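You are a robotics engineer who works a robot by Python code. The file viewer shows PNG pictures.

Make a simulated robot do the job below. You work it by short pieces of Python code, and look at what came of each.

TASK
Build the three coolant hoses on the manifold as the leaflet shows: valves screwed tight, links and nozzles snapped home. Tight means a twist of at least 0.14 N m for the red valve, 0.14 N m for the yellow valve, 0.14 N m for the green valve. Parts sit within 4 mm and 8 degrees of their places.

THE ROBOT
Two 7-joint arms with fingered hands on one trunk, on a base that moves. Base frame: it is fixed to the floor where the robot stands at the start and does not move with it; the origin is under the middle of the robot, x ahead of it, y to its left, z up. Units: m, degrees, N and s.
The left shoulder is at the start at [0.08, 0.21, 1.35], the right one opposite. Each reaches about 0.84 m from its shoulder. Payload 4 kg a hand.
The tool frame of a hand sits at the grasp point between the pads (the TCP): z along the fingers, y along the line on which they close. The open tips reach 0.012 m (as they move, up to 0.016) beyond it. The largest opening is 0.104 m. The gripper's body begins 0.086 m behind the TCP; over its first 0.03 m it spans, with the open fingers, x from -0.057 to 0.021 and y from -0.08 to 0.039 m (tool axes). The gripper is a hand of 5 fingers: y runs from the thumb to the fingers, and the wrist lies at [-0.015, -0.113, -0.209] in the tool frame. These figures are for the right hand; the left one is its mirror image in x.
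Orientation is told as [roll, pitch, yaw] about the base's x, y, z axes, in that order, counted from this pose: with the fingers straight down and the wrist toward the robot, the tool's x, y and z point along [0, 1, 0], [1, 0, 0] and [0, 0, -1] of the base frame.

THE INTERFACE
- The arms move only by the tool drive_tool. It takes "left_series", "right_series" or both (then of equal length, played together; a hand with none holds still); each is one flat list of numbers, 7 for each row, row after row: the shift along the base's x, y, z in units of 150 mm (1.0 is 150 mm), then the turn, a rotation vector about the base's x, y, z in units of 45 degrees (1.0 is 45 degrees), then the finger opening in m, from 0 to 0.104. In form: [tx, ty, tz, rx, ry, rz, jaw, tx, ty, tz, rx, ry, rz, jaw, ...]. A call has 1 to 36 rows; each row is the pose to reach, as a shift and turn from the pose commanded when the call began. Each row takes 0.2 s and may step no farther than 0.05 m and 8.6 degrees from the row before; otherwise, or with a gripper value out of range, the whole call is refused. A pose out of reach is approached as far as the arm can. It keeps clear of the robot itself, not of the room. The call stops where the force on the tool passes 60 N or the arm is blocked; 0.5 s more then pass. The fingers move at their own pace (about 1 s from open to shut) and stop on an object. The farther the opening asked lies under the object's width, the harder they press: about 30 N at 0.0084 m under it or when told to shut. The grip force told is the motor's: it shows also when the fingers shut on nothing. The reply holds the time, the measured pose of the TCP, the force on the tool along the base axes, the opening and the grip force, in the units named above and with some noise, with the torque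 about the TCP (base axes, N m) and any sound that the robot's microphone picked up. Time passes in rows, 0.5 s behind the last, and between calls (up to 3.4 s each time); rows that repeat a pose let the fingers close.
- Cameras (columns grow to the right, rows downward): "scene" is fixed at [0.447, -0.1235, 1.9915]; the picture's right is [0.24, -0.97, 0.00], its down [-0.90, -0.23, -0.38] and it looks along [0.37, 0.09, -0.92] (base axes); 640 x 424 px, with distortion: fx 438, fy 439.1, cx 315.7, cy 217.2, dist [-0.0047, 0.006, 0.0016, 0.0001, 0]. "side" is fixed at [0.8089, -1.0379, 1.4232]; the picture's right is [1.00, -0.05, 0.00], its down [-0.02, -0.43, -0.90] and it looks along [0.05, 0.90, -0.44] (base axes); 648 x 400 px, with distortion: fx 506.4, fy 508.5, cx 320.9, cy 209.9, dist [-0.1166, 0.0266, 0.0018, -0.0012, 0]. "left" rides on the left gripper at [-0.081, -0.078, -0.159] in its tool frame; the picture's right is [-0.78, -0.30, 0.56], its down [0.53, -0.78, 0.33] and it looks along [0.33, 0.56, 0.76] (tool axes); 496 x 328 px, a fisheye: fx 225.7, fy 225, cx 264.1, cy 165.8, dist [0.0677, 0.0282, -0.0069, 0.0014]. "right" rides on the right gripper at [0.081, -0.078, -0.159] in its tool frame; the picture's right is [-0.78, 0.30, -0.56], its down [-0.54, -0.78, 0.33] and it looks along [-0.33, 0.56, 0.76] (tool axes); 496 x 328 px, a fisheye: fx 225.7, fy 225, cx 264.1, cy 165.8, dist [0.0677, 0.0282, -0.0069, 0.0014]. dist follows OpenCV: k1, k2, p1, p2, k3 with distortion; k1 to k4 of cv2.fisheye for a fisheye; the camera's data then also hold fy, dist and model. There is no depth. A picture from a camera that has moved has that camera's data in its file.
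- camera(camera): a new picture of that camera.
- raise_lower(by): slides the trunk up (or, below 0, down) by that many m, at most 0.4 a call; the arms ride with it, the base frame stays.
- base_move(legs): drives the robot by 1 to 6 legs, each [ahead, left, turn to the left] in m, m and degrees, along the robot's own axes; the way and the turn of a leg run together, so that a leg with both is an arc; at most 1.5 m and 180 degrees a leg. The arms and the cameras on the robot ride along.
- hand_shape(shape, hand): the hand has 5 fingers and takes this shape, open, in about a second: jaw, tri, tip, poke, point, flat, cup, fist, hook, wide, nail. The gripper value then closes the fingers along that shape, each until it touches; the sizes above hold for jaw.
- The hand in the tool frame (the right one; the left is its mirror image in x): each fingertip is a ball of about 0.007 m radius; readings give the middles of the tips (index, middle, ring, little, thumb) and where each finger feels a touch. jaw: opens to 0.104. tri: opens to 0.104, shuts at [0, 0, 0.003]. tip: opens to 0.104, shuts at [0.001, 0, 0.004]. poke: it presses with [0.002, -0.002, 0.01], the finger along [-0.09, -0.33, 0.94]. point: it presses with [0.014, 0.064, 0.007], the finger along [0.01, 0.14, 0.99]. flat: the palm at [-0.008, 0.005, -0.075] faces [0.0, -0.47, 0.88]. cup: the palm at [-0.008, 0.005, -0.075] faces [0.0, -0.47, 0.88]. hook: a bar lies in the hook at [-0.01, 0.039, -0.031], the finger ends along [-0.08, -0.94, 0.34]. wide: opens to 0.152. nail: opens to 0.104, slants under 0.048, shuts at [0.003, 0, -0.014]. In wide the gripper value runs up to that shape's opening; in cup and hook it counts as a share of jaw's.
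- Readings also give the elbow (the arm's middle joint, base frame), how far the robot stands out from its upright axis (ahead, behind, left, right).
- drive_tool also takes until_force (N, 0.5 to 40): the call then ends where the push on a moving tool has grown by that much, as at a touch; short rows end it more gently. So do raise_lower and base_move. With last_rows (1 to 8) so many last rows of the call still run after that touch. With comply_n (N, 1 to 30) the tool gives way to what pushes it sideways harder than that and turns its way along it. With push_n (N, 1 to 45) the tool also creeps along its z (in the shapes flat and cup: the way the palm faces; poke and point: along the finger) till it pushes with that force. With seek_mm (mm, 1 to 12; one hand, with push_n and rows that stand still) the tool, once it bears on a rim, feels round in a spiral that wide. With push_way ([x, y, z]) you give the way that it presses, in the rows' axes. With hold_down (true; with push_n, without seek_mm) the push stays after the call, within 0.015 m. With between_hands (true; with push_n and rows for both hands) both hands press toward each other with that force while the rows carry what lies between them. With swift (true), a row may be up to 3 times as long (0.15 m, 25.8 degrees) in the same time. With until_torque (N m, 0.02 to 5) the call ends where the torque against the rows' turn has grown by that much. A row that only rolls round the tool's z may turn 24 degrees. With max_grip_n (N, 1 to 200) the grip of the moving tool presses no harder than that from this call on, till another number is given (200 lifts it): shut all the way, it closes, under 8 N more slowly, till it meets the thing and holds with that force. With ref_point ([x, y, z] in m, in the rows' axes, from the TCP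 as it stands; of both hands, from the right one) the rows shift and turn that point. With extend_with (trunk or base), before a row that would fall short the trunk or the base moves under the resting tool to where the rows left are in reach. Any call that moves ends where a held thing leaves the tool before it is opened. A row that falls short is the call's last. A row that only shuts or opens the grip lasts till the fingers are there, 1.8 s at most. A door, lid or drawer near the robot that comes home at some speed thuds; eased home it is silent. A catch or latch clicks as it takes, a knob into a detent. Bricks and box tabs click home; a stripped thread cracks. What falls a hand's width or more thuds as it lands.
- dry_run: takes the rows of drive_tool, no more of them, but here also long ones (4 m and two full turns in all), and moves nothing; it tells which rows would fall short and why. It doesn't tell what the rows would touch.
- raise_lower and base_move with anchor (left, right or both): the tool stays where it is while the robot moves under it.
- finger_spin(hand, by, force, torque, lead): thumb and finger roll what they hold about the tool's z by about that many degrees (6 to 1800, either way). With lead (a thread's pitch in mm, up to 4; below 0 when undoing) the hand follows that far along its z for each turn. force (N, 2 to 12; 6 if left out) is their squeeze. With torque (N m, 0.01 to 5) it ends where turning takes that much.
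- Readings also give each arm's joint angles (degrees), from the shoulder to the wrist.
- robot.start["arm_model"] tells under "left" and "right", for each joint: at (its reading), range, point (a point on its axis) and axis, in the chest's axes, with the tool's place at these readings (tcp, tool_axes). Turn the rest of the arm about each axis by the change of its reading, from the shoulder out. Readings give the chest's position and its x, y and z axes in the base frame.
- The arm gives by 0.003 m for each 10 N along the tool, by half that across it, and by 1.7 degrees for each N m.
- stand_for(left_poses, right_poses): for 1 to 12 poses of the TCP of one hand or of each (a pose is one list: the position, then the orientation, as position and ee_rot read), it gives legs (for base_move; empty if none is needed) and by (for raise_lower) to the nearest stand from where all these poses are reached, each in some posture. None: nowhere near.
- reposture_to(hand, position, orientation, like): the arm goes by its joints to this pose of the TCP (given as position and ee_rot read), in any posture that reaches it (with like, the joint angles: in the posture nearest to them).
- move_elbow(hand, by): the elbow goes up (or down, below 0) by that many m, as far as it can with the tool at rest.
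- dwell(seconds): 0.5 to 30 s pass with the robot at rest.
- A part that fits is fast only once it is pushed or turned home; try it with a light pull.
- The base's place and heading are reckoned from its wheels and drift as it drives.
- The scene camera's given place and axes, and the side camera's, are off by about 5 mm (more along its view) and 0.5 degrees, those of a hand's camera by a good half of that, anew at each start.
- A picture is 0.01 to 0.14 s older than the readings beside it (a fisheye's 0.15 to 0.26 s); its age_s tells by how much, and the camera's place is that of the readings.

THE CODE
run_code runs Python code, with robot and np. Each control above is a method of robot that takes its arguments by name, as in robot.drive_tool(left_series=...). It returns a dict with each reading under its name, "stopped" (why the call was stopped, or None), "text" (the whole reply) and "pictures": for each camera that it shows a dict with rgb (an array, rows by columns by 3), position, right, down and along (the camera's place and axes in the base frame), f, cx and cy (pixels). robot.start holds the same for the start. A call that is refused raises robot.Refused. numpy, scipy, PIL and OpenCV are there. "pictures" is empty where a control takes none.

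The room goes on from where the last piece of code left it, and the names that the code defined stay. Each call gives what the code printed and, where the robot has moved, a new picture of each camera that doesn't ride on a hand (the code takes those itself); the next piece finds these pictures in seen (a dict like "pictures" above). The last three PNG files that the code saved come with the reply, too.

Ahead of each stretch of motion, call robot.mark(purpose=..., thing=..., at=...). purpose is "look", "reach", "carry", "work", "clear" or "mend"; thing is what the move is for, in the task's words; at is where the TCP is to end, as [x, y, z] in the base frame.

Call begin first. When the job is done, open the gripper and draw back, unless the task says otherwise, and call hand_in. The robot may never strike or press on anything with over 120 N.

Request:
begin()

```text
The code runs in /workdir/runs/start0.
time: 0.0
left_position: [0.3996, 0.256, 1.1301]
left_ee_rot: [0.1, 0.1, 0.0]
left_force: [-0.1, 0.3, -0.3]
left_moment: [-0.03, -0.05, -0.03]
left_grip_width: 0.1036
left_grasp_force: 0.1
left_shape: jaw
left_fingertips: [[-0.0064, 0.0571, 0.0028], [0.0109, 0.0586, 0.0039], [0.0276, 0.0602, -0.0006], [0.043, 0.0573, -0.0187], [-0.0005, -0.0596, 0.0023]]
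left_joint angles: [30.3, 22.3, -14.8, 131.1, 16.0, -115.3, -3.0]
left_elbow: [0.1588, 0.2639, 1.0648]
right_position: [0.4656, -0.163, 1.1267]
right_ee_rot: [0.0, 0.1, -0.1]
right_force: [1.5, -0.1, 0.0]
right_moment: [-0.03, -0.02, 0.02]
right_grip_width: 0.1034
right_grasp_force: 0.0
right_shape: jaw
right_fingertips: [[0.0066, 0.058, 0.0028], [-0.0108, 0.0591, 0.0042], [-0.0284, 0.0594, 0.0004], [-0.0427, 0.0576, -0.0189], [0.0, -0.0596, 0.0022]]
right_joint angles: [7.9, 29.0, -17.0, 118.6, 2.4, -109.8, 11.3]
right_elbow: [0.2074, -0.2321, 1.0779]
trunk travel left (down, up): [-0.725, 0.115]
robot x, y, heading: [-0.0018, 0.0002, 0.1]
stands out: [0.542, 0.27, 0.322, 0.286]
chest position: [0.0032, -0.0001, 1.3496]
chest axes: [[1.0, 0.0, -0.0021], [0.0, 1.0, -0.0002], [0.0021, 0.0002, 1.0]]
at 0 s; pictures: scene, side
```

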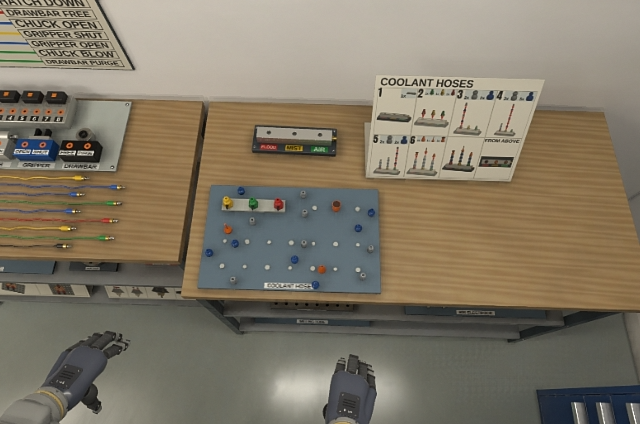

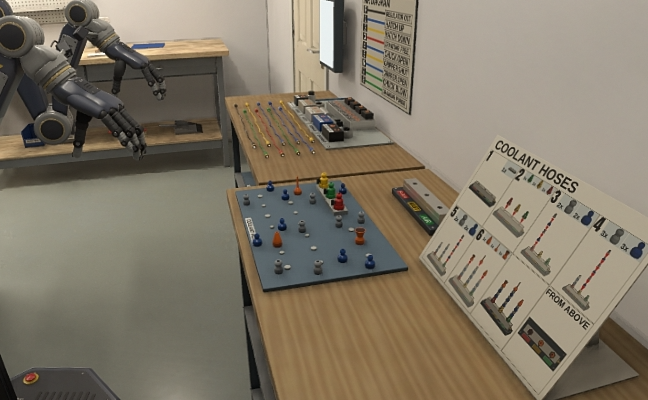

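```python
import numpy as np, cv2
from PIL import Image
S=robot.start
print(S.keys())
for k,v in S['pictures'].items():
    print(k,{a:(b if a!='rgb' else b.shape) for a,b in v.items()})
print(S['arm_model'])
def crop(img,x0,y0,x1,y1,s,name):
    im=Image.fromarray(img[y0:y1,x0:x1]).resize((int((x1-x0)*s),int((y1-y0)*s)),Image.LANCZOS); im.save(name)
sc=S['pictures']['scene']['rgb']; sd=S['pictures']['side']['rgb']
crop(sc,355,65,555,190,6,'a.png')
crop(sc,190,115,390,300,6,'b.png')
crop(sd,410,125,648,400,4.5,'c.png')
```

```text
dict_keys(['stopped', 'text', 'time', 'left_position', 'left_ee_rot', 'left_force', 'left_moment', 'left_grip_width', 'left_grasp_force', 'left_shape', 'left_fingertips', 'left_joint angles', 'left_elbow', 'right_position', 'right_ee_rot', 'right_force', 'right_moment', 'right_grip_width', 'right_grasp_force', 'right_shape', 'right_fingertips', 'right_joint angles', 'right_elbow', 'trunk travel left (down, up)', 'robot x, y, heading', 'stands out', 'chest position', 'chest axes', 'pictures', 'arm_model'])
scene {'position': array([ 0.447 , -0.1235,  1.9915]), 'right': array([ 0.2434, -0.9699,  0.    ]), 'down': array([-0.8969, -0.225 , -0.3808]), 'along': array([ 0.3693,  0.0927, -0.9247]), 'f': 438.0, 'cx': 315.7, 'cy': 217.2, 'fy': 439.1, 'dist': array([-0.0047,  0.006 ,  0.0016,  0.0001,  0.    ]), 'model': 'radial', 'age_s': 0.107, 'rgb': (424, 640, 3)}
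right {'position': array([ 0.3872, -0.0826,  1.2862]), 'right': array([ 0.2964, -0.7755,  0.5575]), 'down': array([-0.7772, -0.5351, -0.3311]), 'along': array([ 0.5551, -0.335 , -0.7613]), 'f': 225.7, 'cx': 264.1, 'cy': 165.8, 'fy': 225.0, 'dist': array([ 0.0677,  0.0282, -0.0069,  0.0014]), 'model': 'fisheye', 'age_s': 0.178, 'rgb': (328, 496, 3)}
left {'position': array([0.3199, 0.1764, 1.2891]), 'right': array([-0.295 , -0.7776, -0.5552]), 'down': array([-0.7778,  0.5329, -0.3331]), 'along': array([ 0.5549,  0.3336, -0.7621]), 'f': 225.7, 'cx': 264.1, 'cy': 165.8, 'fy': 225.0, 'dist': array([ 0.0677,  0.0282, -0.0069,  0.0014]), 'model': 'fisheye', 'age_s': 0.199, 'rgb': (328, 496, 3)}
side {'position': array([ 0.8089, -1.0379,  1.4232]), 'right': array([ 0.9986, -0.0533,  0.    ]), 'down': array([-0.0232, -0.4349, -0.9002]), 'along': array([ 0.0479,  0.8989, -0.4355]), 'f': 506.4, 'cx': 320.9, 'cy': 209.9, 'fy': 508.5, 'dist': array([-0.1166,  0.0266,  0.0018, -0.0012,  0.    ]), 'model': 'radial', 'age_s': 0.086, 'rgb': (400, 648, 3)}
{'left': {'at': [30.31, 22.35, -14.78, 131.1, 15.98, -115.29, -3.03], 'range': [[-107.0, 107.0], [-66.0, 124.0], [-147.0, 147.0], [2.0, 147.0], [-164.0, 164.0], [-115.0, 115.0], [-172.0, 172.0]], 'point': [[0.077, 0.2097, 0.0703], [0.0772, 0.2097, 0.0003], [0.1069, 0.227, -0.0829], [0.1582, 0.2627, -0.2843], [0.1857, 0.2613, -0.1902], [0.2798, 0.2711, -0.0095], [0.3221, 0.2711, -0.0652]], 'axis': [[-0.0021, -0.0002, 1.0], [0.5047, -0.8633, 0.0009], [-0.3302, -0.1921, 0.9242], [0.2844, -0.9538, -0.0966], [-0.4612, -0.0478, -0.886], [0.0421, -0.9986, 0.0319], [-0.6043, 0.0, 0.7968]], 'slides': [False, False, False, False, False, False, False], 'tcp': [0.3939, 0.2561, -0.2183], 'tool_axes': [[0.0001, 1.0, 0.0], [1.0, -0.0001, 0.0031], [0.0031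, 0.0, -1.0]]}, 'right': {'at': [7.92, 29.03, -17.0, 118.64, 2.44, -109.81, 11.32], 'range': [[-107.0, 107.0], [-66.0, 124.0], [-147.0, 147.0], [2.0, 147.0], [-164.0, 164.0], [-115.0, 115.0], [-172.0, 172.0]], 'point': [[0.077, -0.2103, 0.0702], [0.0772, -0.2103, 0.0002], [0.1206, -0.2163, -0.0784], [0.2046, -0.2338, -0.2711], [0.2387, -0.2166, -0.1808], [0.3468, -0.1788, -0.012], [0.3891, -0.1788, -0.0678]], 'axis': [[0.0021, 0.0002, -1.0], [-0.1377, -0.9905, -0.0005], [0.4825, -0.0666, -0.8734], [0.1211, -0.9824, 0.1419], [0.5301, 0.1849, 0.8275], [0.1567, -0.9805, 0.1186], [0.6043, 0.0002, -0.7968]], 'slides': [False, False, False, False, False, False, False], 'tcp': [0.4609, -0.1638, -0.2209], 'tool_axes': [[-0.0002, 1.0, 0.0], [1.0, 0.0002, 0.0031], [0.0031, 0.0, -1.0]]}}
at 0 s; pictures: a.png, b.png, c.png
```

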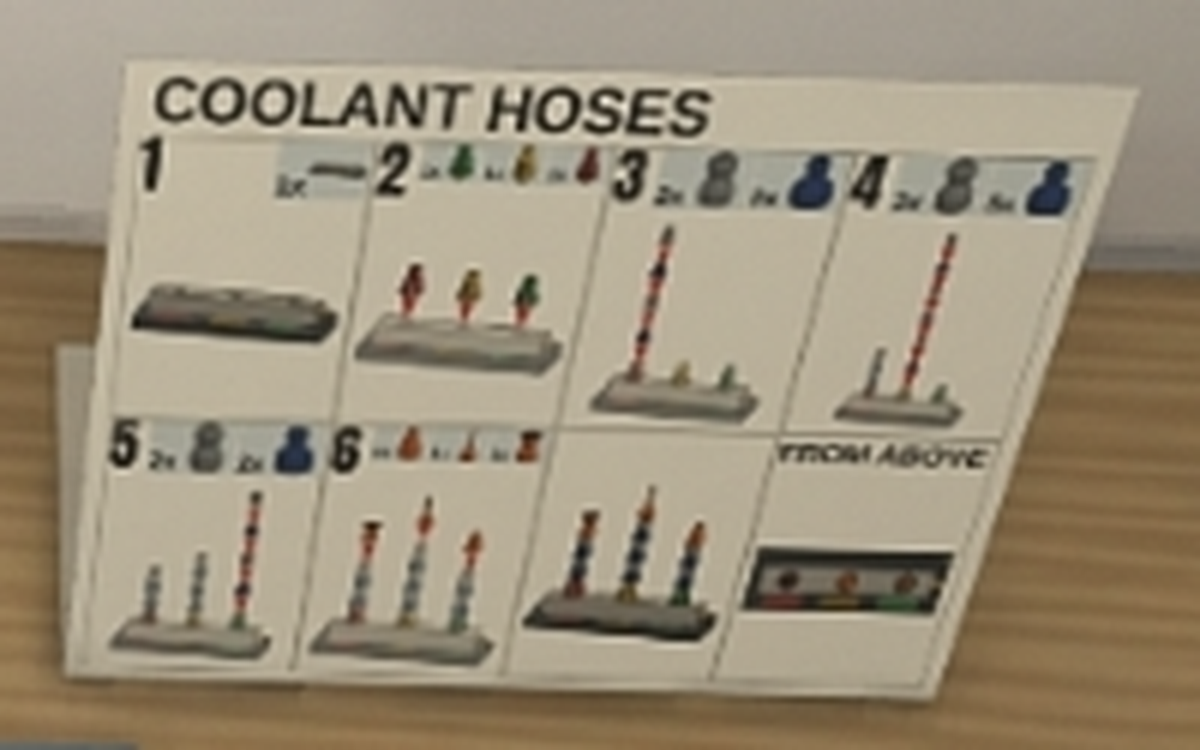

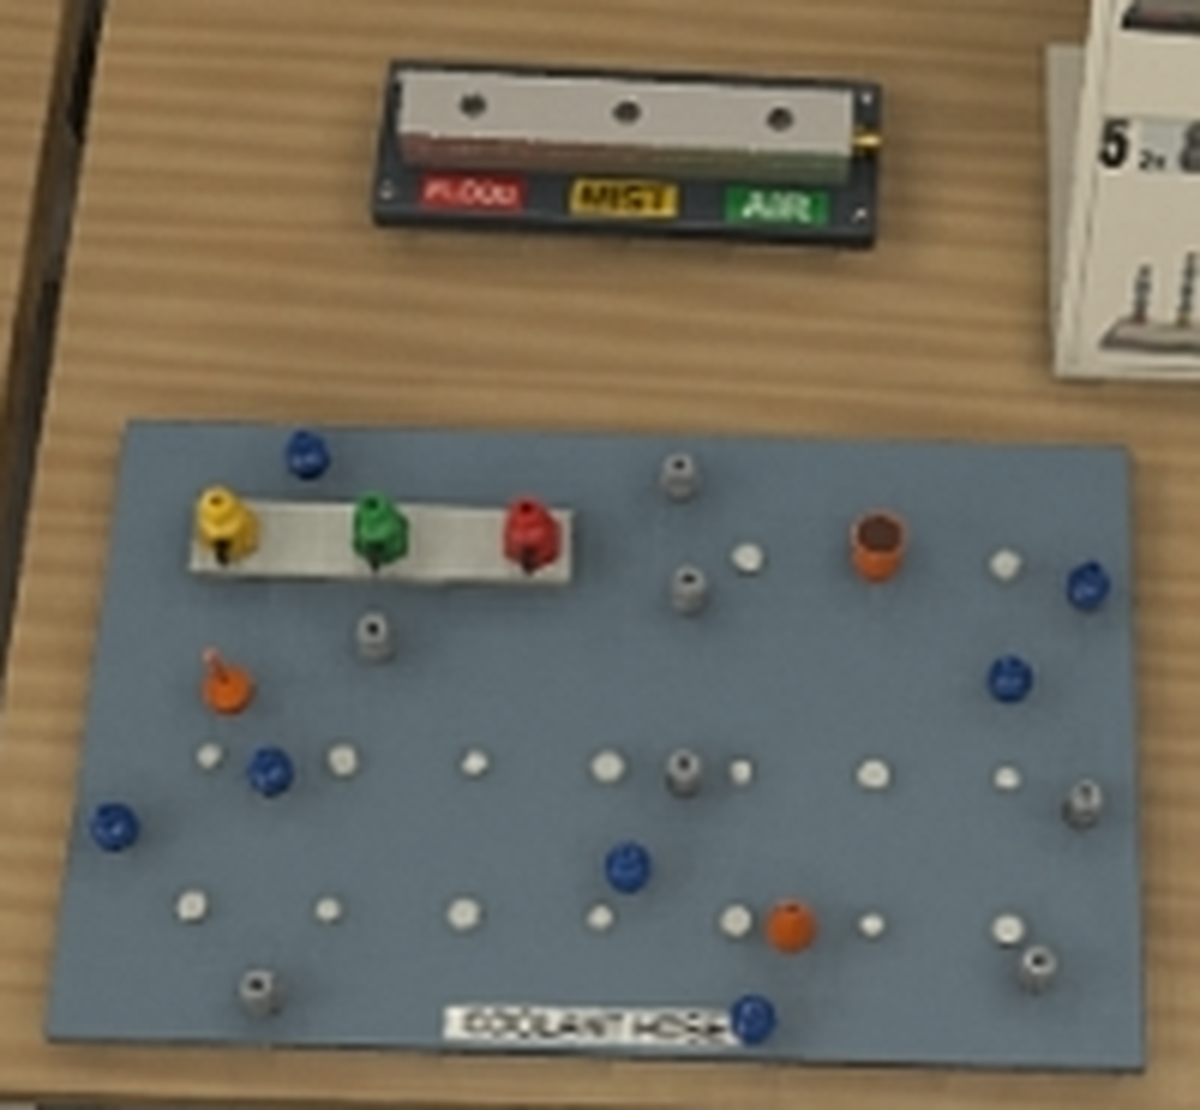

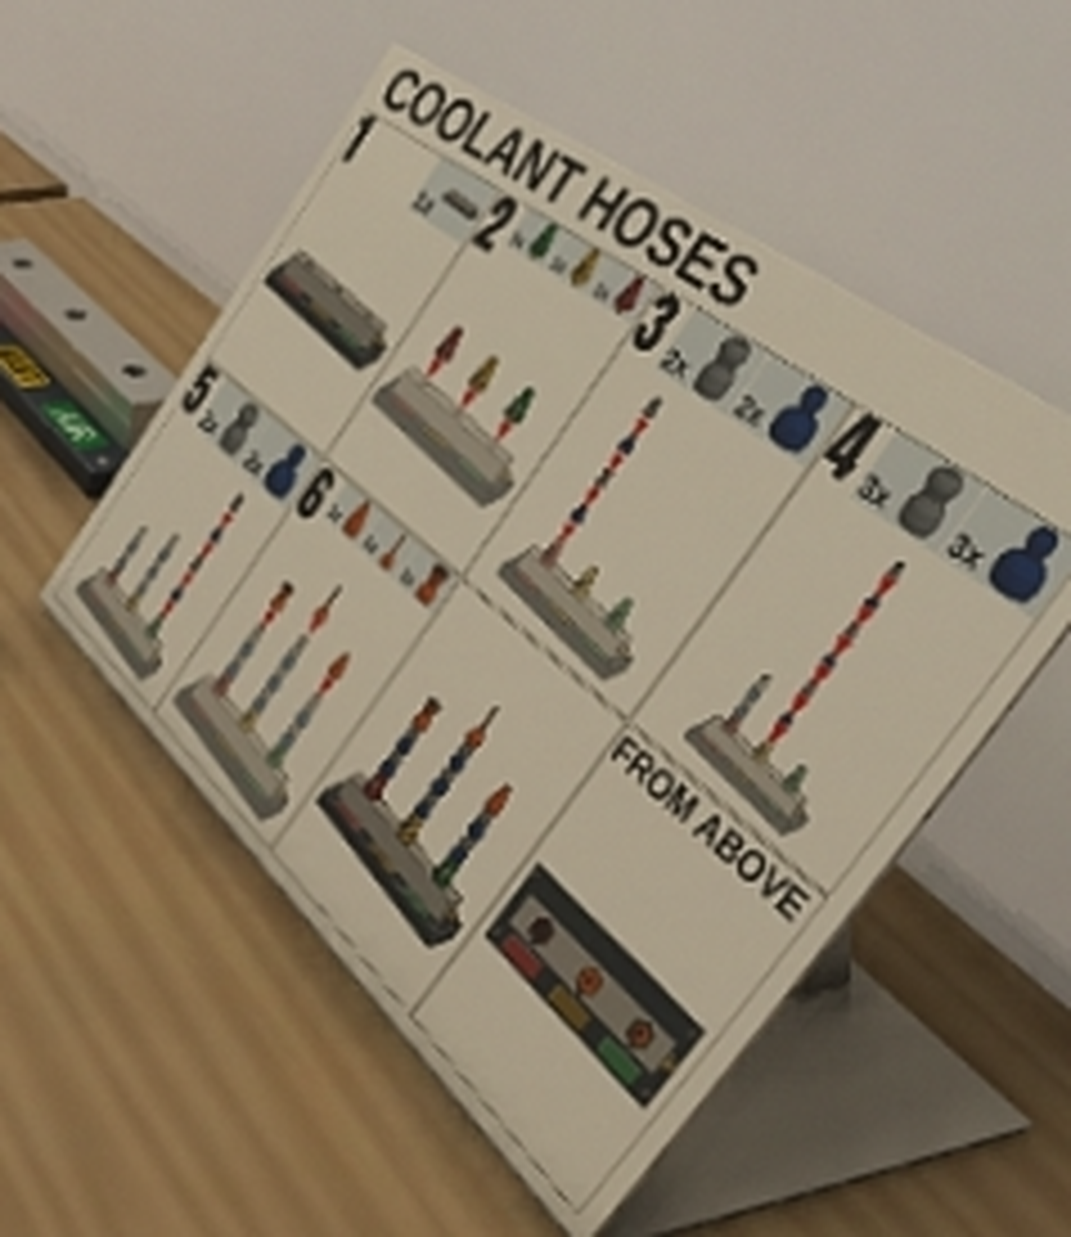

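```python
def grab(cam,n=1):
    ims=[]
    for i in range(n):
        r=robot.camera(camera=cam)
        p=r['pictures'][cam]
        ims.append(p['rgb'].astype(np.float32))
    p=dict(p); p['rgb']=np.clip(np.mean(ims,0)+.5,0,255).astype(np.uint8); p['rgbf']=np.mean(ims,0)
    return p
import time
t=time.time()
SC=grab('scene',8); SD=grab('side',8)
print(time.time()-t, robot.camera(camera='side')['text'])
crop(SD['rgb'],225,160,450,300,6,'a.png')
crop(SD['rgb'],420,200,580,380,7,'b.png')
crop(SD['rgb'],515,180,648,330,8,'c.png')
```

```text
5.444904327392578 taken
at 0 s; pictures: a.png, b.png, c.png
```

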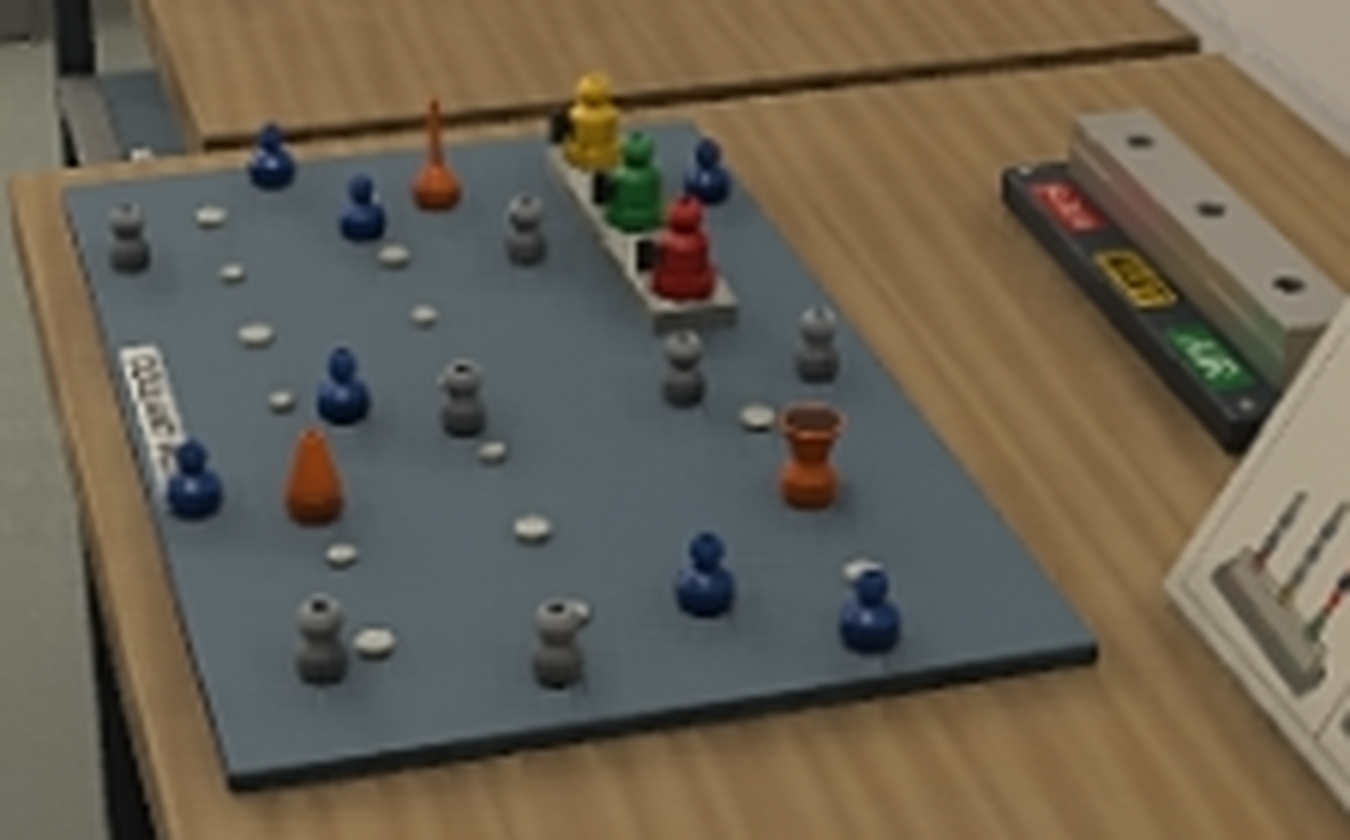

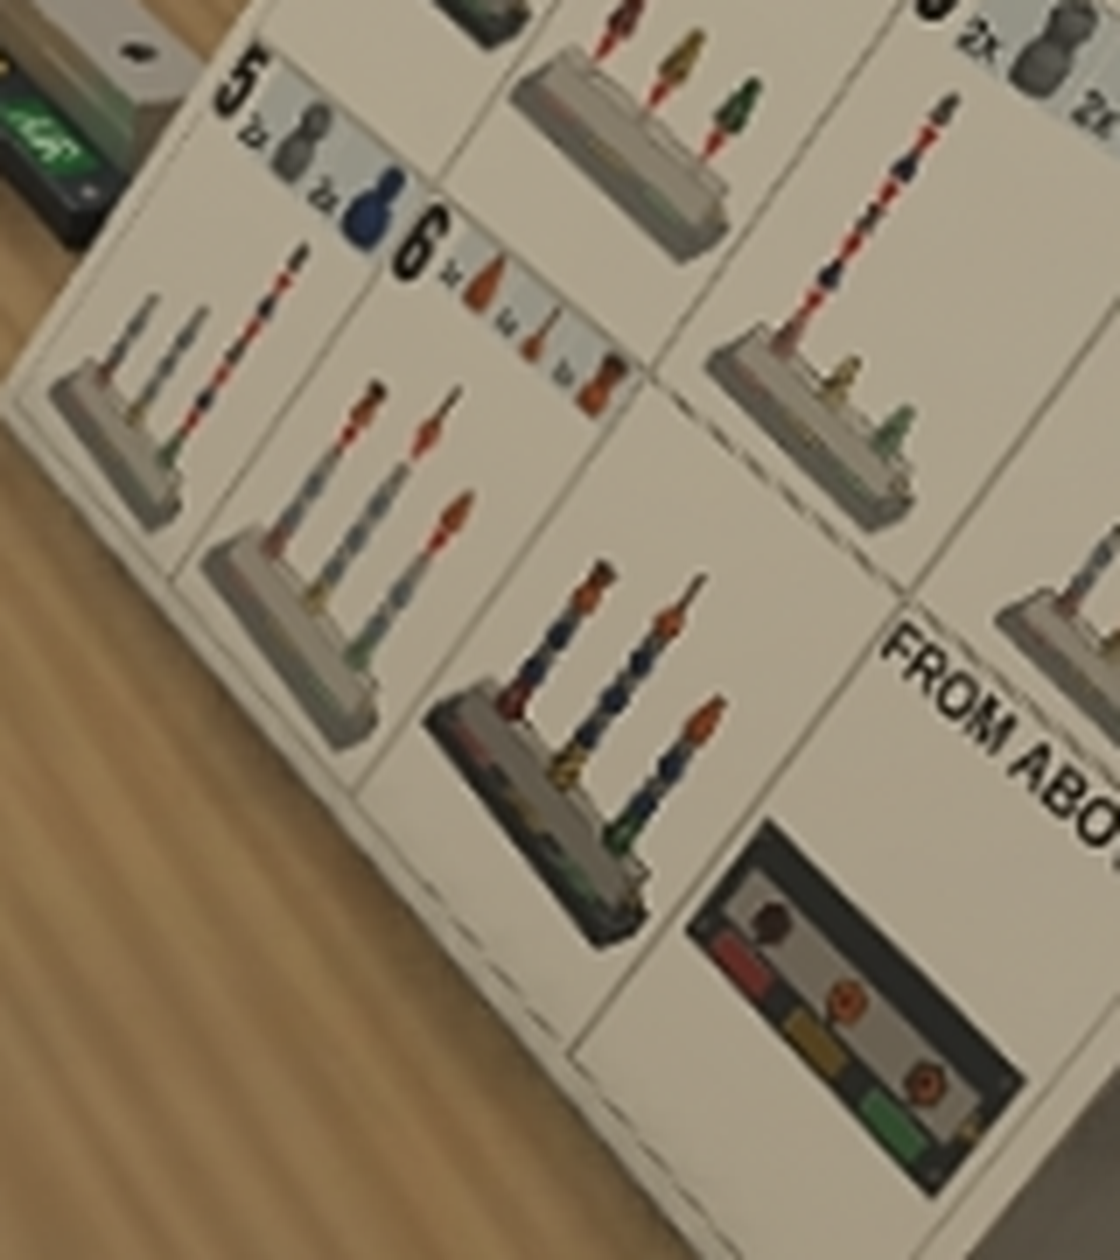

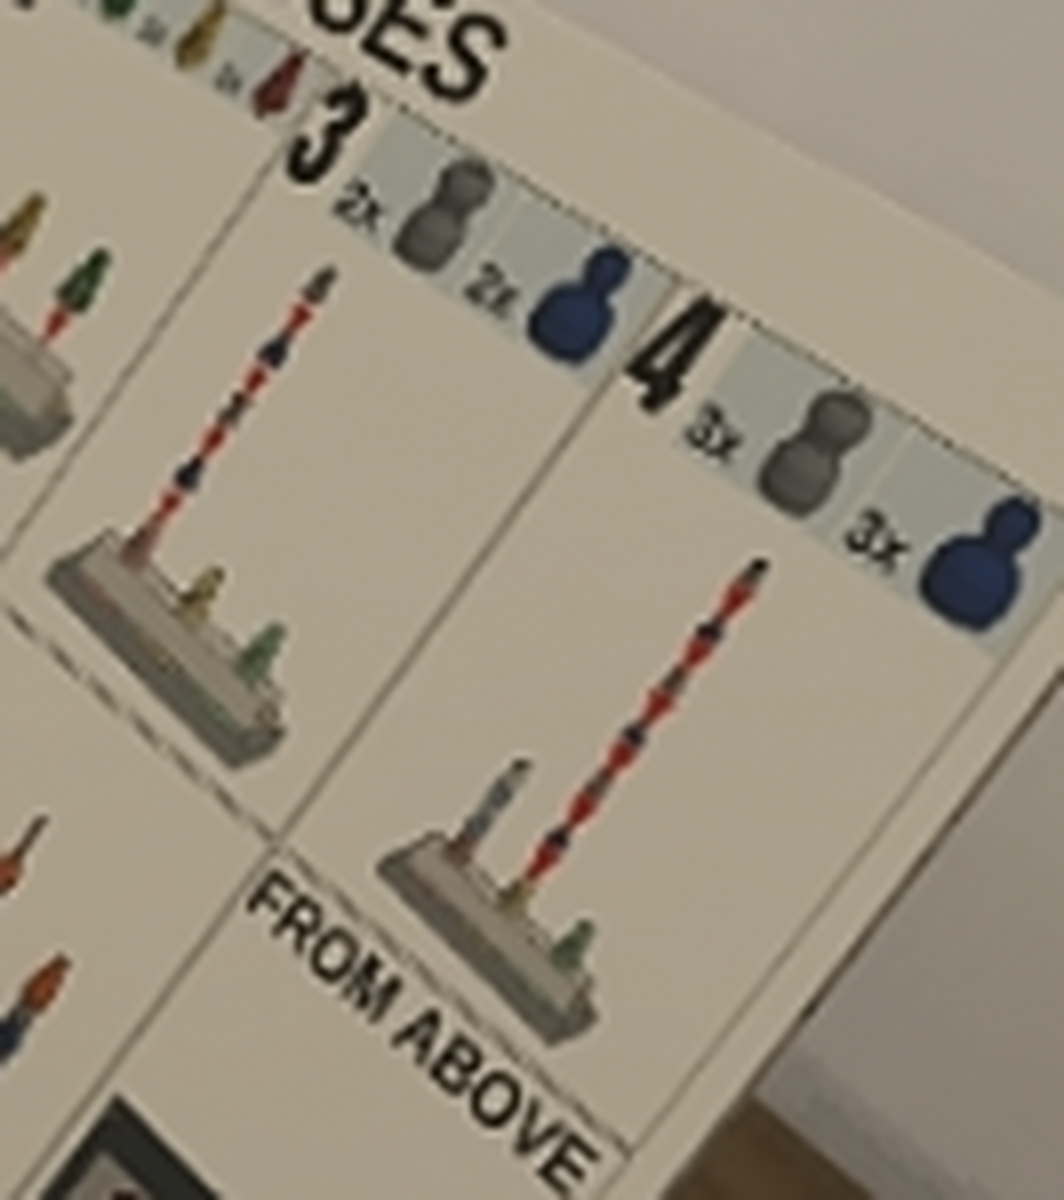

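```python
from scipy.spatial.transform import Rotation as Rot
from scipy.optimize import least_squares
def camR(p):
    M=np.array([p['right'],p['down'],p['along']],float)
    U,_,Vt=np.linalg.svd(M); return U@Vt
def Kmat(p): return np.array([[p['f'],0,p['cx']],[0,p['fy'],p['cy']],[0,0,1.]])
def proj(p,X):
    X=np.atleast_2d(np.array(X,float)); Xc=(X-np.array(p['position']))@camR(p).T
    d=np.array(p['dist'],float)
    if p['model']=='fisheye':
        r=np.hypot(Xc[:,0],Xc[:,1])+1e-12; th=np.arctan2(r,Xc[:,2])
        thd=th*(1+d[0]*th**2+d[1]*th**4+d[2]*th**6+d[3]*th**8)
        return np.c_[p['f']*thd*Xc[:,0]/r+p['cx'],p['fy']*thd*Xc[:,1]/r+p['cy']]
    x=Xc[:,0]/Xc[:,2]; y=Xc[:,1]/Xc[:,2]; r2=x*x+y*y
    k=1+d[0]*r2+d[1]*r2**2+d[4]*r2**3
    xd=x*k+2*d[2]*x*y+d[3]*(r2+2*x*x); yd=y*k+d[2]*(r2+2*y*y)+2*d[3]*x*y
    return np.c_[p['f']*xd+p['cx'],p['fy']*yd+p['cy']]
def ray(p,uv):
    uv=np.array(uv,float).reshape(-1,1,2); d=np.array(p['dist'],float)
    if p['model']=='fisheye':
        m=(uv[:,0,:]-[p['cx'],p['cy']])/[p['f'],p['fy']]; thd=np.linalg.norm(m,axis=1)+1e-12; th=thd.copy()
        for i in range(15):
            f=th*(1+d[0]*th**2+d[1]*th**4+d[2]*th**6+d[3]*th**8)-thd
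            th-=f/(1+3*d[0]*th**2+5*d[1]*th**4+7*d[2]*th**6+9*d[3]*th**8)
        v=np.c_[m/thd[:,None]*np.sin(th)[:,None],np.cos(th)]
    else:
        n=cv2.undistortPointsIter(uv,Kmat(p),d,None,None,(3,50,1e-9)).reshape(-1,2); v=np.c_[n,np.ones(len(n))]
    v=v@camR(p); return v/np.linalg.norm(v,axis=1)[:,None]
def onz(p,uv,z):
    v=ray(p,uv); c=np.array(p['position']); return c+v*((z-c[2])/v[:,2])[:,None]
def tri(obs):
    A=np.zeros((3,3));b=np.zeros(3)
    for p,uv in obs:
        v=ray(p,uv)[0]; M=np.eye(3)-np.outer(v,v); A+=M; b+=M@np.array(p['position'])
    X=np.linalg.solve(A,b)
    return X,[np.round(proj(p,X)[0]-uv,2) for p,uv in obs]
np.set_printoptions(precision=4,suppress=True,linewidth=150)
def c2(u,v,x0,y0,s): return np.array([x0+(u+.5)/s-.5,y0+(v+.5)/s-.5])
A=lambda u,v:c2(u,v,190,115,6); B=lambda u,v:c2(u,v,225,160,6)
pairs={'h_red':((472,104),(1140,141)),'h_yel':((626,111),(1211,209)),'h_grn':((779,119),(1289,285)),
'trayNL':((47,1038),(63,188)),'trayNR':((1143,1068),(229,777)),'trayFR':((1128,448),(1098,645)),'trayFL':((128,422),(695,122)),
'd1':((191,905),(210,215)),'d2':((328,909),(232,272)),'d3':((463,913),(254,333)),'d4':((599,917),(281,401)),'d6':((872,924),(341,554)),'d7':((1008,928),(374,642)),
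'e2':((342,760),(393,256)),'e3':((474,763),(424,316)),'e5':((741,771),(492,452)),'e6':((873,774),(532,528)),'f5':((747,557),(757,416)),
'vy':((217,498),(594,77)),'vg':((373,503),(638,135)),'vr':((528,508),(686,201)),
'g1':((256,987),(126,208)),'g2':((373,628),(525,200)),'g3':((684,765),(462,368)),'g4':((689,579),(683,337)),'g5':((679,466),(819,313)),'g6':((1038,962),(319,605)),'g7':((1087,797),(558,609)),
'flare':((880,535),(812,417)),'needle':((209,655),(434,100)),'cone':((791,909),(313,432))}
T={}
for k,(a,b) in pairs.items():
    X,e=tri([(SC,A(*a)),(SD,B(*b))]); T[k]=X; print(k,X,e)
crop(SC['rgb'],190,175,390,300,7,'a.png')
crop(SD['rgb'],300,165,380,255,12,'b.png')
```

```text
h_red [1.1191 0.1878 0.8988] [array([ 0.41, -2.17]), array([-2.11,  1.19])]
h_yel [1.1333 0.1134 0.8988] [array([ 0.43, -2.1 ]), array([-2.14,  1.21])]
h_grn [1.1474 0.0396 0.8982] [array([ 0.45, -2.08]), array([-2.23,  1.26])]
trayNL [0.6357 0.2424 0.8648] [array([ 0.13, -2.28]), array([-2.04,  0.68])]
trayNR [ 0.737  -0.2237  0.8616] [array([-0.02, -1.27]), array([-1.6 ,  0.58])]
trayFR [ 1.0312 -0.161   0.8605] [array([ 0.28, -1.65]), array([-2.07,  1.03])]
trayFL [0.9303 0.3086 0.8617] [array([ 0.34, -2.6 ]), array([-2.35,  1.13])]
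d1 [0.7061 0.1995 0.8688] [array([ 0.13, -1.99]), array([-1.86,  0.69])]
d2 [0.719  0.1401 0.8686] [array([ 0.12, -1.93]), array([-1.86,  0.69])]
d3 [0.7313 0.0815 0.8685] [array([ 0.09, -1.75]), array([-1.76,  0.66])]
d4 [0.7444 0.0228 0.8676] [array([ 0.08, -1.74]), array([-1.82,  0.69])]
d6 [ 0.7703 -0.095   0.8671] [array([ 0.05, -1.56]), array([-1.79,  0.69])]
d7 [ 0.7829 -0.1538  0.8668] [array([ 0.04, -1.42]), array([-1.7 ,  0.66])]
e2 [0.7876 0.1554 0.867 ] [array([ 0.16, -1.93]), array([-1.88,  0.77])]
e3 [0.8007 0.097  0.8665] [array([ 0.15, -1.86]), array([-1.88,  0.77])]
e5 [ 0.826  -0.0214  0.8664] [array([ 0.13, -1.72]), array([-1.88,  0.79])]
e6 [ 0.8391 -0.0797  0.8665] [array([ 0.12, -1.68]), array([-1.93,  0.81])]
f5 [0.9295 0.0016 0.8663] [array([ 0.22, -1.82]), array([-1.99,  0.93])]
vy [0.879  0.2358 0.9157] [array([ 0.24, -2.05]), array([-1.87,  0.88])]
vg [0.8939 0.1666 0.9159] [array([ 0.26, -2.11]), array([-2.01,  0.95])]
vr [0.9088 0.0982 0.9149] [array([ 0.26, -2.08]), array([-2.08,  0.99])]
g1 [0.6735 0.154  0.8932] [array([ 0.12, -2.28]), array([-2.14,  0.75])]
g2 [0.8444 0.1547 0.892 ] [array([ 0.22, -2.15]), array([-2.08,  0.92])]
g3 [0.815  0.0017 0.8905] [array([ 0.15, -1.92]), array([-2.05,  0.85])]
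g4 [0.9019 0.0219 0.8912] [array([ 0.22, -1.87]), array([-1.98,  0.92])]
g5 [0.9572 0.0409 0.8904] [array([ 0.3 , -2.12]), array([-2.24,  1.09])]
g6 [ 0.7648 -0.1686  0.8909] [array([ 0.03, -1.7 ]), array([-2.03,  0.77])]
g7 [ 0.8438 -0.1746  0.8901] [array([ 0.12, -1.84]), array([-2.24,  0.94])]
flare [ 0.9424 -0.058   0.8969] [array([ 0.27, -2.  ]), array([-2.25,  1.08])]
needle [0.8064 0.2155 0.9144] [array([ 0.22, -2.18]), array([-2.  ,  0.86])]
cone [ 0.7601 -0.0603  0.898 ] [array([ 0.08, -1.82]), array([-2.  ,  0.77])]
at 0 s; pictures: a.png, b.png
```

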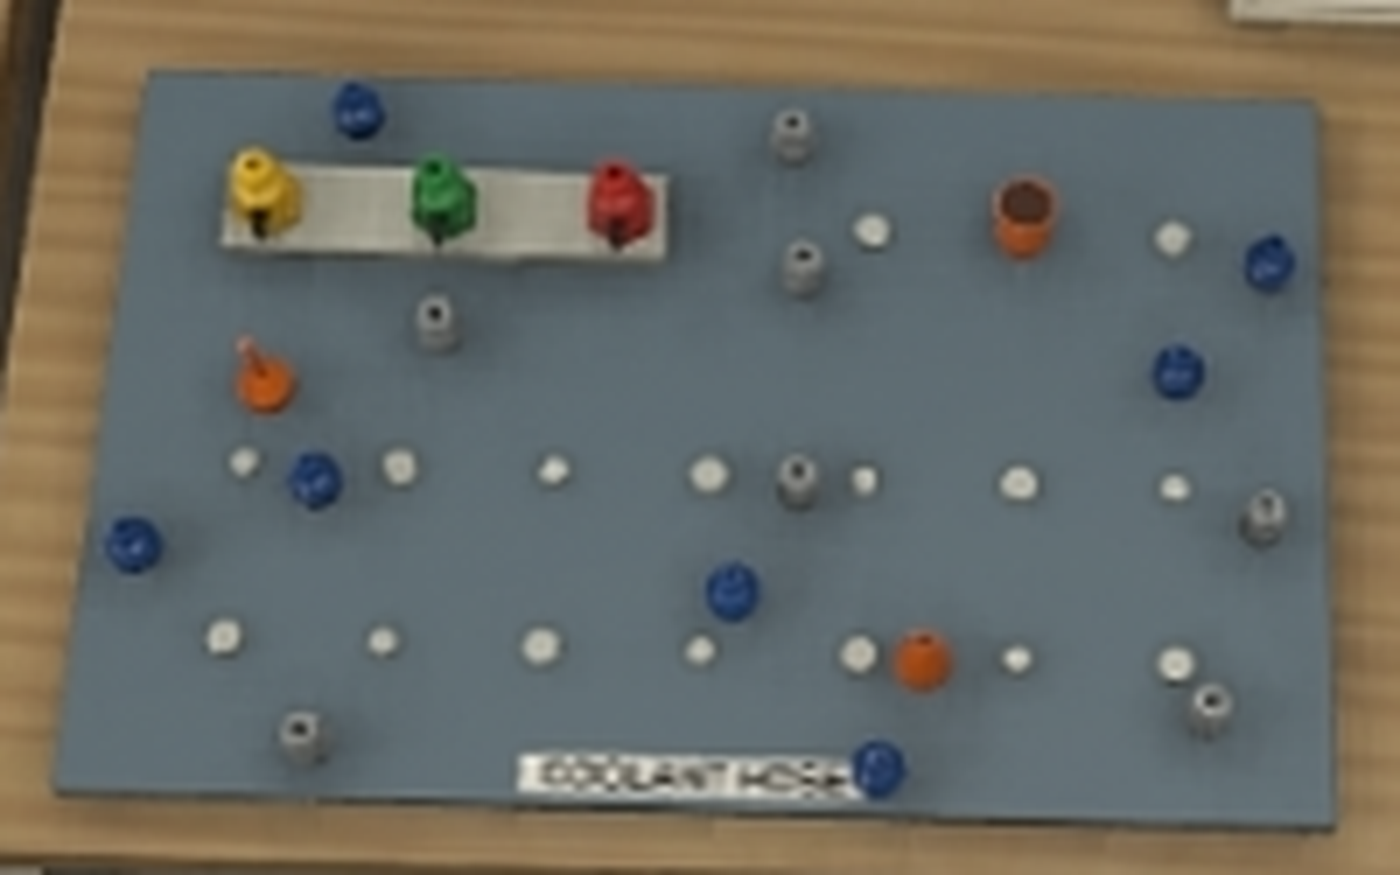

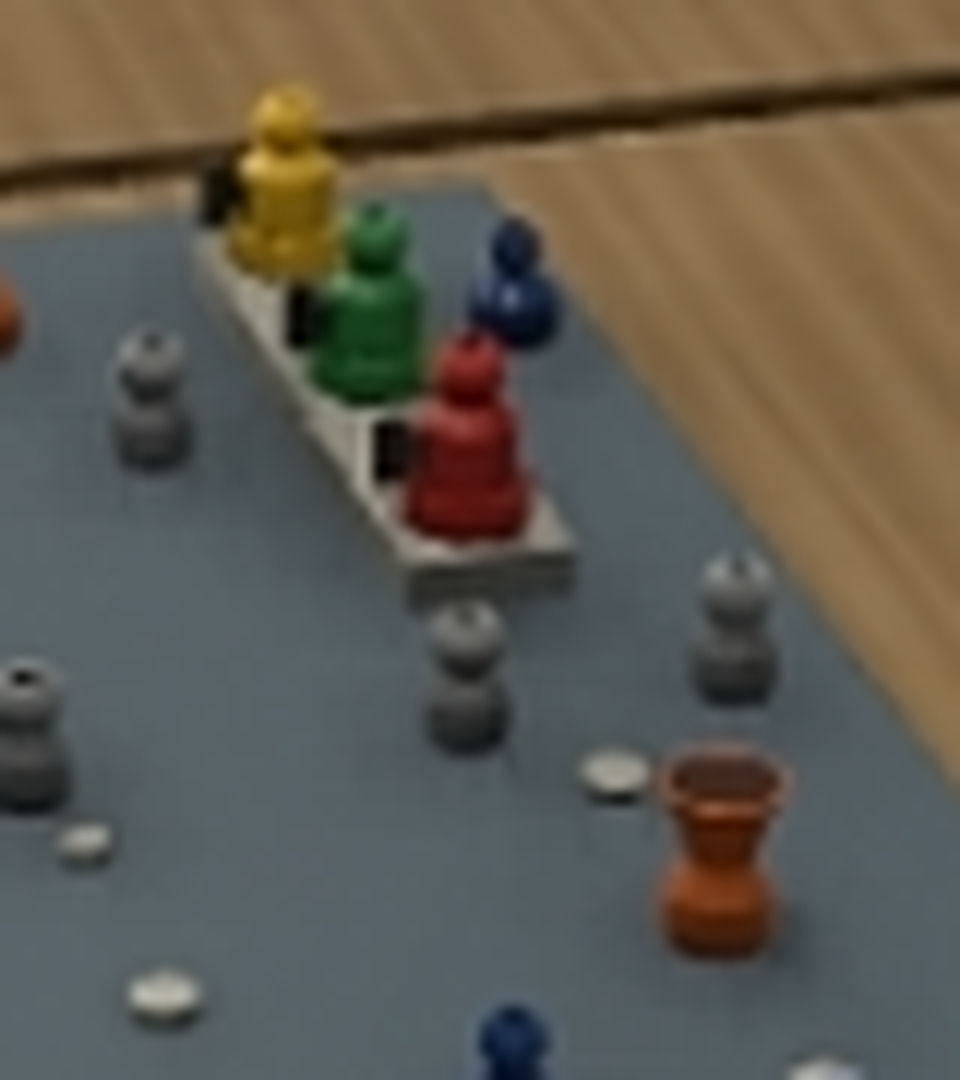

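```python
crop(SD['rgb'],0,160,330,400,4,'a.png')
crop(SC['rgb'],160,270,640,424,3,'b.png')
e=onz(SC,[(181.5,296),(400,304),(639,311)],0.853); print(e)
th=np.degrees(np.arctan2(*(T['trayNL']-T['trayNR'])[[0,1]])); print(th)
poses=[list(T['h_red']+[0,0,0.03])+[0,0,12],list(T['h_grn']+[0,0,0.03])+[0,0,12],list(T['h_yel']+[0,0,0.19])+[0,0,12],[0.74,0.245,0.875,0,0,12],[0.673,0.154,0.875,0,0,12],[0.765,-0.169,0.875,0,0,12],[0.95,-0.16,0.875,0,0,12],[0.93,0.21,0.875,0,0,12]]
poses=[[float(a) for a in p] for p in poses]
print(robot.stand_for(right_poses=poses))
print(robot.stand_for(left_poses=poses))
```

```text
[[ 0.6006  0.2773  0.853 ]
 [ 0.7192 -0.281   0.853 ]
 [ 0.8525 -0.8831  0.853 ]]
-12.263923990538995
{'stopped': None, 'text': 'legs: [[0.375, 0.0, 0.0], [0.0, 0.0, 60.0]]\nby: -0.1', 'legs': [[0.375, 0.0, 0.0], [0.0, 0.0, 60.0]], 'by': -0.1, 'pictures': {}}
{'stopped': None, 'text': 'legs: [[0.375, -0.075, 0.0], [0.0, 0.0, -30.0]]\nby: -0.1', 'legs': [[0.375, -0.075, 0.0], [0.0, 0.0, -30.0]], 'by': -0.1, 'pictures': {}}
at 0 s; pictures: scene, side, a.png, b.png
```

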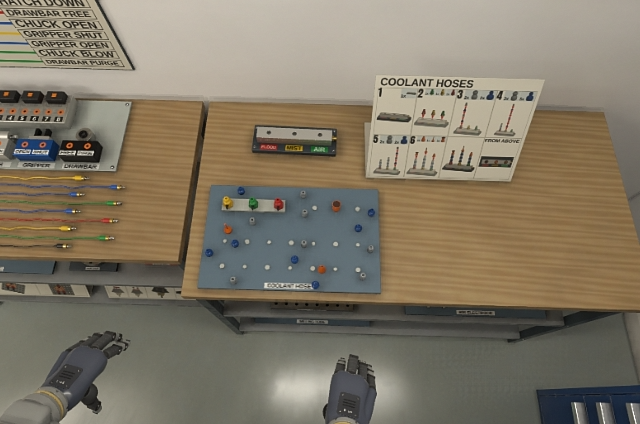

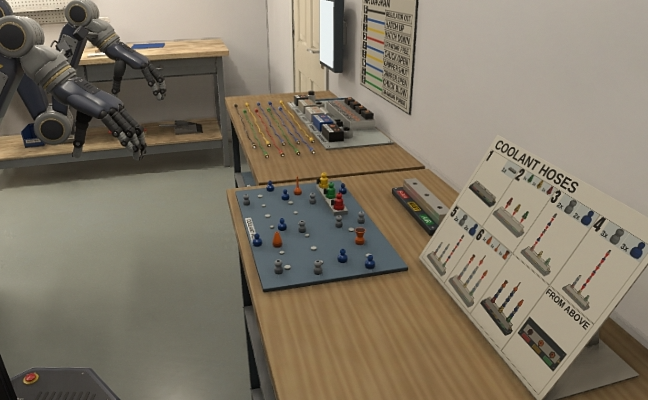

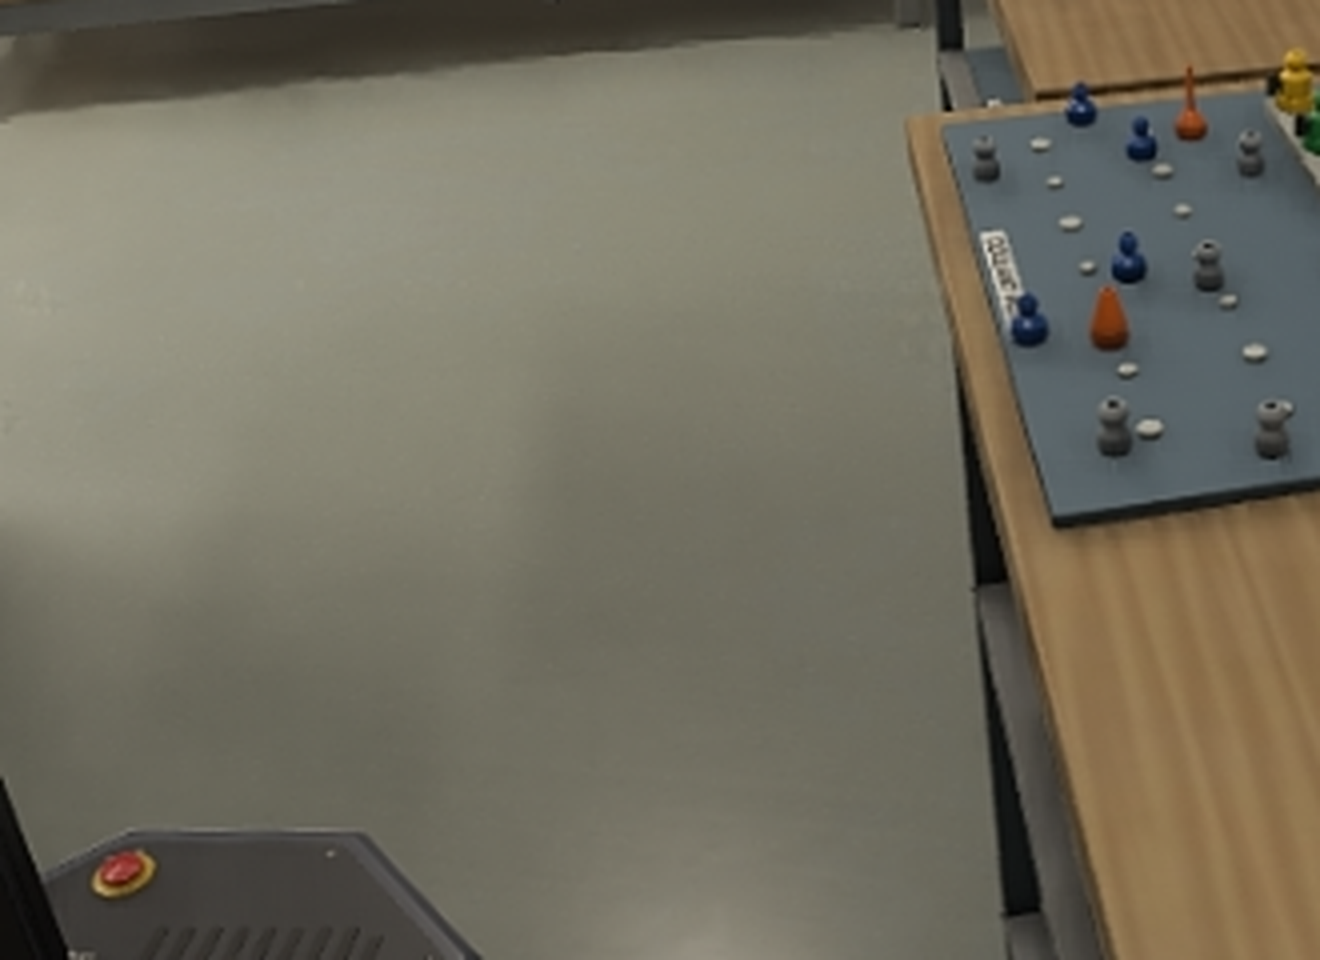

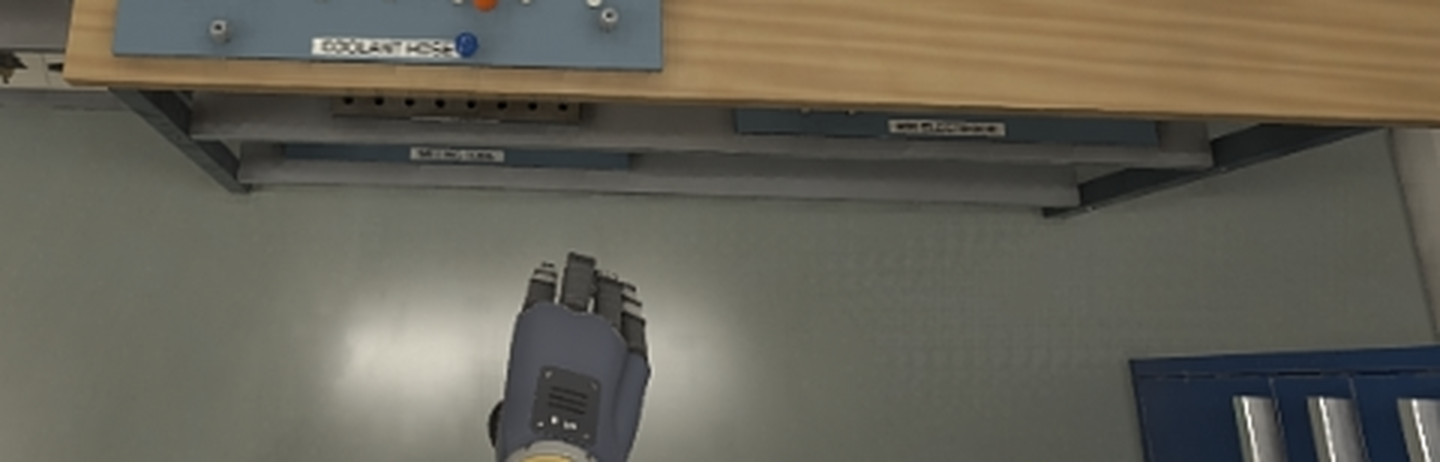

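```python
TH=np.radians(12.25); Un=np.array([np.cos(TH),np.sin(TH),0]); Vn=np.array([-np.sin(TH),np.cos(TH),0])
uv=lambda X:np.c_[np.atleast_2d(X)@Un,np.atleast_2d(X)@Vn,np.atleast_2d(X)[:,2]]
print('edge',uv(e))
print('feet',uv(onz(SC,[(160+240/3,270+193/3),(160+1052/3,270+217/3)],0)))
for z in (0.15,0.2,0.25,0.3,0.35,0.4): print(z,onz(SD,[(33,368),(91,368),(120,400),(11,378)],z).tolist())
AM=S['arm_model']
def fk(side,q):
    m=AM[side]; Tm=np.eye(4); pts=[]
    for i in range(7):
        a=np.array(m['axis'][i]);a/=np.linalg.norm(a);p=np.array(m['point'][i])
        R=Rot.from_rotvec(a*np.radians(q[i]-m['at'][i])).as_matrix()
        M=np.eye(4);M[:3,:3]=R;M[:3,3]=p-R@p
        pts.append(Tm[:3,:3]@p+Tm[:3,3])
        Tm=Tm@M
    return Tm[:3,:3]@np.array(m['tcp'])+Tm[:3,3],Tm[:3,:3]@np.array(m['tool_axes']).T,np.array(pts)
R0=np.array([[0,1,0],[1,0,0],[0,0,-1.]]).T
def rpy2R(r): return Rot.from_euler('xyz',r,degrees=True).as_matrix()@R0
P=np.array(AM['right']['point'])
print(np.linalg.norm(P[3]-P[1]),np.linalg.norm(P[5]-P[3]))
print(max(np.linalg.norm(fk('right',[8,29,-17,q4,2,-110,11])[2][5]-P[1]) for q4 in range(2,60)))
print([ (q4,round(np.linalg.norm(fk('right',[8,29,-17,q4,2,-110,11])[2][5]-P[1]),3)) for q4 in range(2,148,12)])
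```

```text
edge [[ 0.6458  0.1435  0.853 ]
 [ 0.6432 -0.4272  0.853 ]
 [ 0.6457 -1.0438  0.853 ]]
feet [[ 0.6605  0.128  -0.    ]
 [ 0.6649 -1.0657  0.    ]]
0.15 [[-0.1596230094659833, 0.34275432344930956, 0.1499999999999997], [0.05701071848005301, 0.3409606797168694, 0.1499999999999999], [0.20724883034046004, 0.18725131373697246, 0.1499999999999999], [-0.2187321081467717, 0.29227260326411875, 0.1499999999999999]]
0.2 [[-0.121588018519314, 0.28853447097329177, 0.19999999999999996], [0.0865382585962936, 0.286811265653216, 0.19999999999999996], [0.23087635035536502, 0.13913823983903906, 0.19999999999999996], [-0.17837583622771858, 0.24003522487642948, 0.19999999999999996]]
0.25 [[-0.08355302757264482, 0.23431461849727442, 0.25], [0.11606579871253409, 0.23266185158956243, 0.25], [0.25450387037027, 0.09102516594110566, 0.25], [-0.13801956430866524, 0.1877978464887402, 0.25]]
0.3 [[-0.045518036625975644, 0.18009476602125685, 0.30000000000000004], [0.14559333882877457, 0.17851243752590906, 0.30000000000000004], [0.278131390385175, 0.04291209204317248, 0.30000000000000004], [-0.09766329238961202, 0.13556046810105093, 0.30000000000000004]]
0.35 [[-0.007483045679306466, 0.12587491354523928, 0.3500000000000001], [0.17512087894501505, 0.1243630234622557, 0.3500000000000001], [0.30175891040007996, -0.0052009818547607, 0.3500000000000001], [-0.05730702047055869, 0.08332308971336166, 0.3500000000000001]]
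0.4 [[0.03055194526736249, 0.07165506106922193, 0.3999999999999999], [0.2046484190612553, 0.07021360939860255, 0.3999999999999999], [0.32538643041498483, -0.05331405575269388, 0.3999999999999999], [-0.01695074855150558, 0.031085711325672616, 0.3999999999999999]]
0.30064380918289335 0.300630420949045
0.5991521272995534
[(2, np.float64(0.599)), (14, np.float64(0.591)), (26, np.float64(0.576)), (38, np.float64(0.554)), (50, np.float64(0.527)), (62, np.float64(0.494)), (74, np.float64(0.455)), (86, np.float64(0.411)), (98, np.float64(0.363)), (110, np.float64(0.311)), (122, np.float64(0.256)), (134, np.float64(0.198)), (146, np.float64(0.137))]
at 0 s; pictures: none, as the robot has not moved
```

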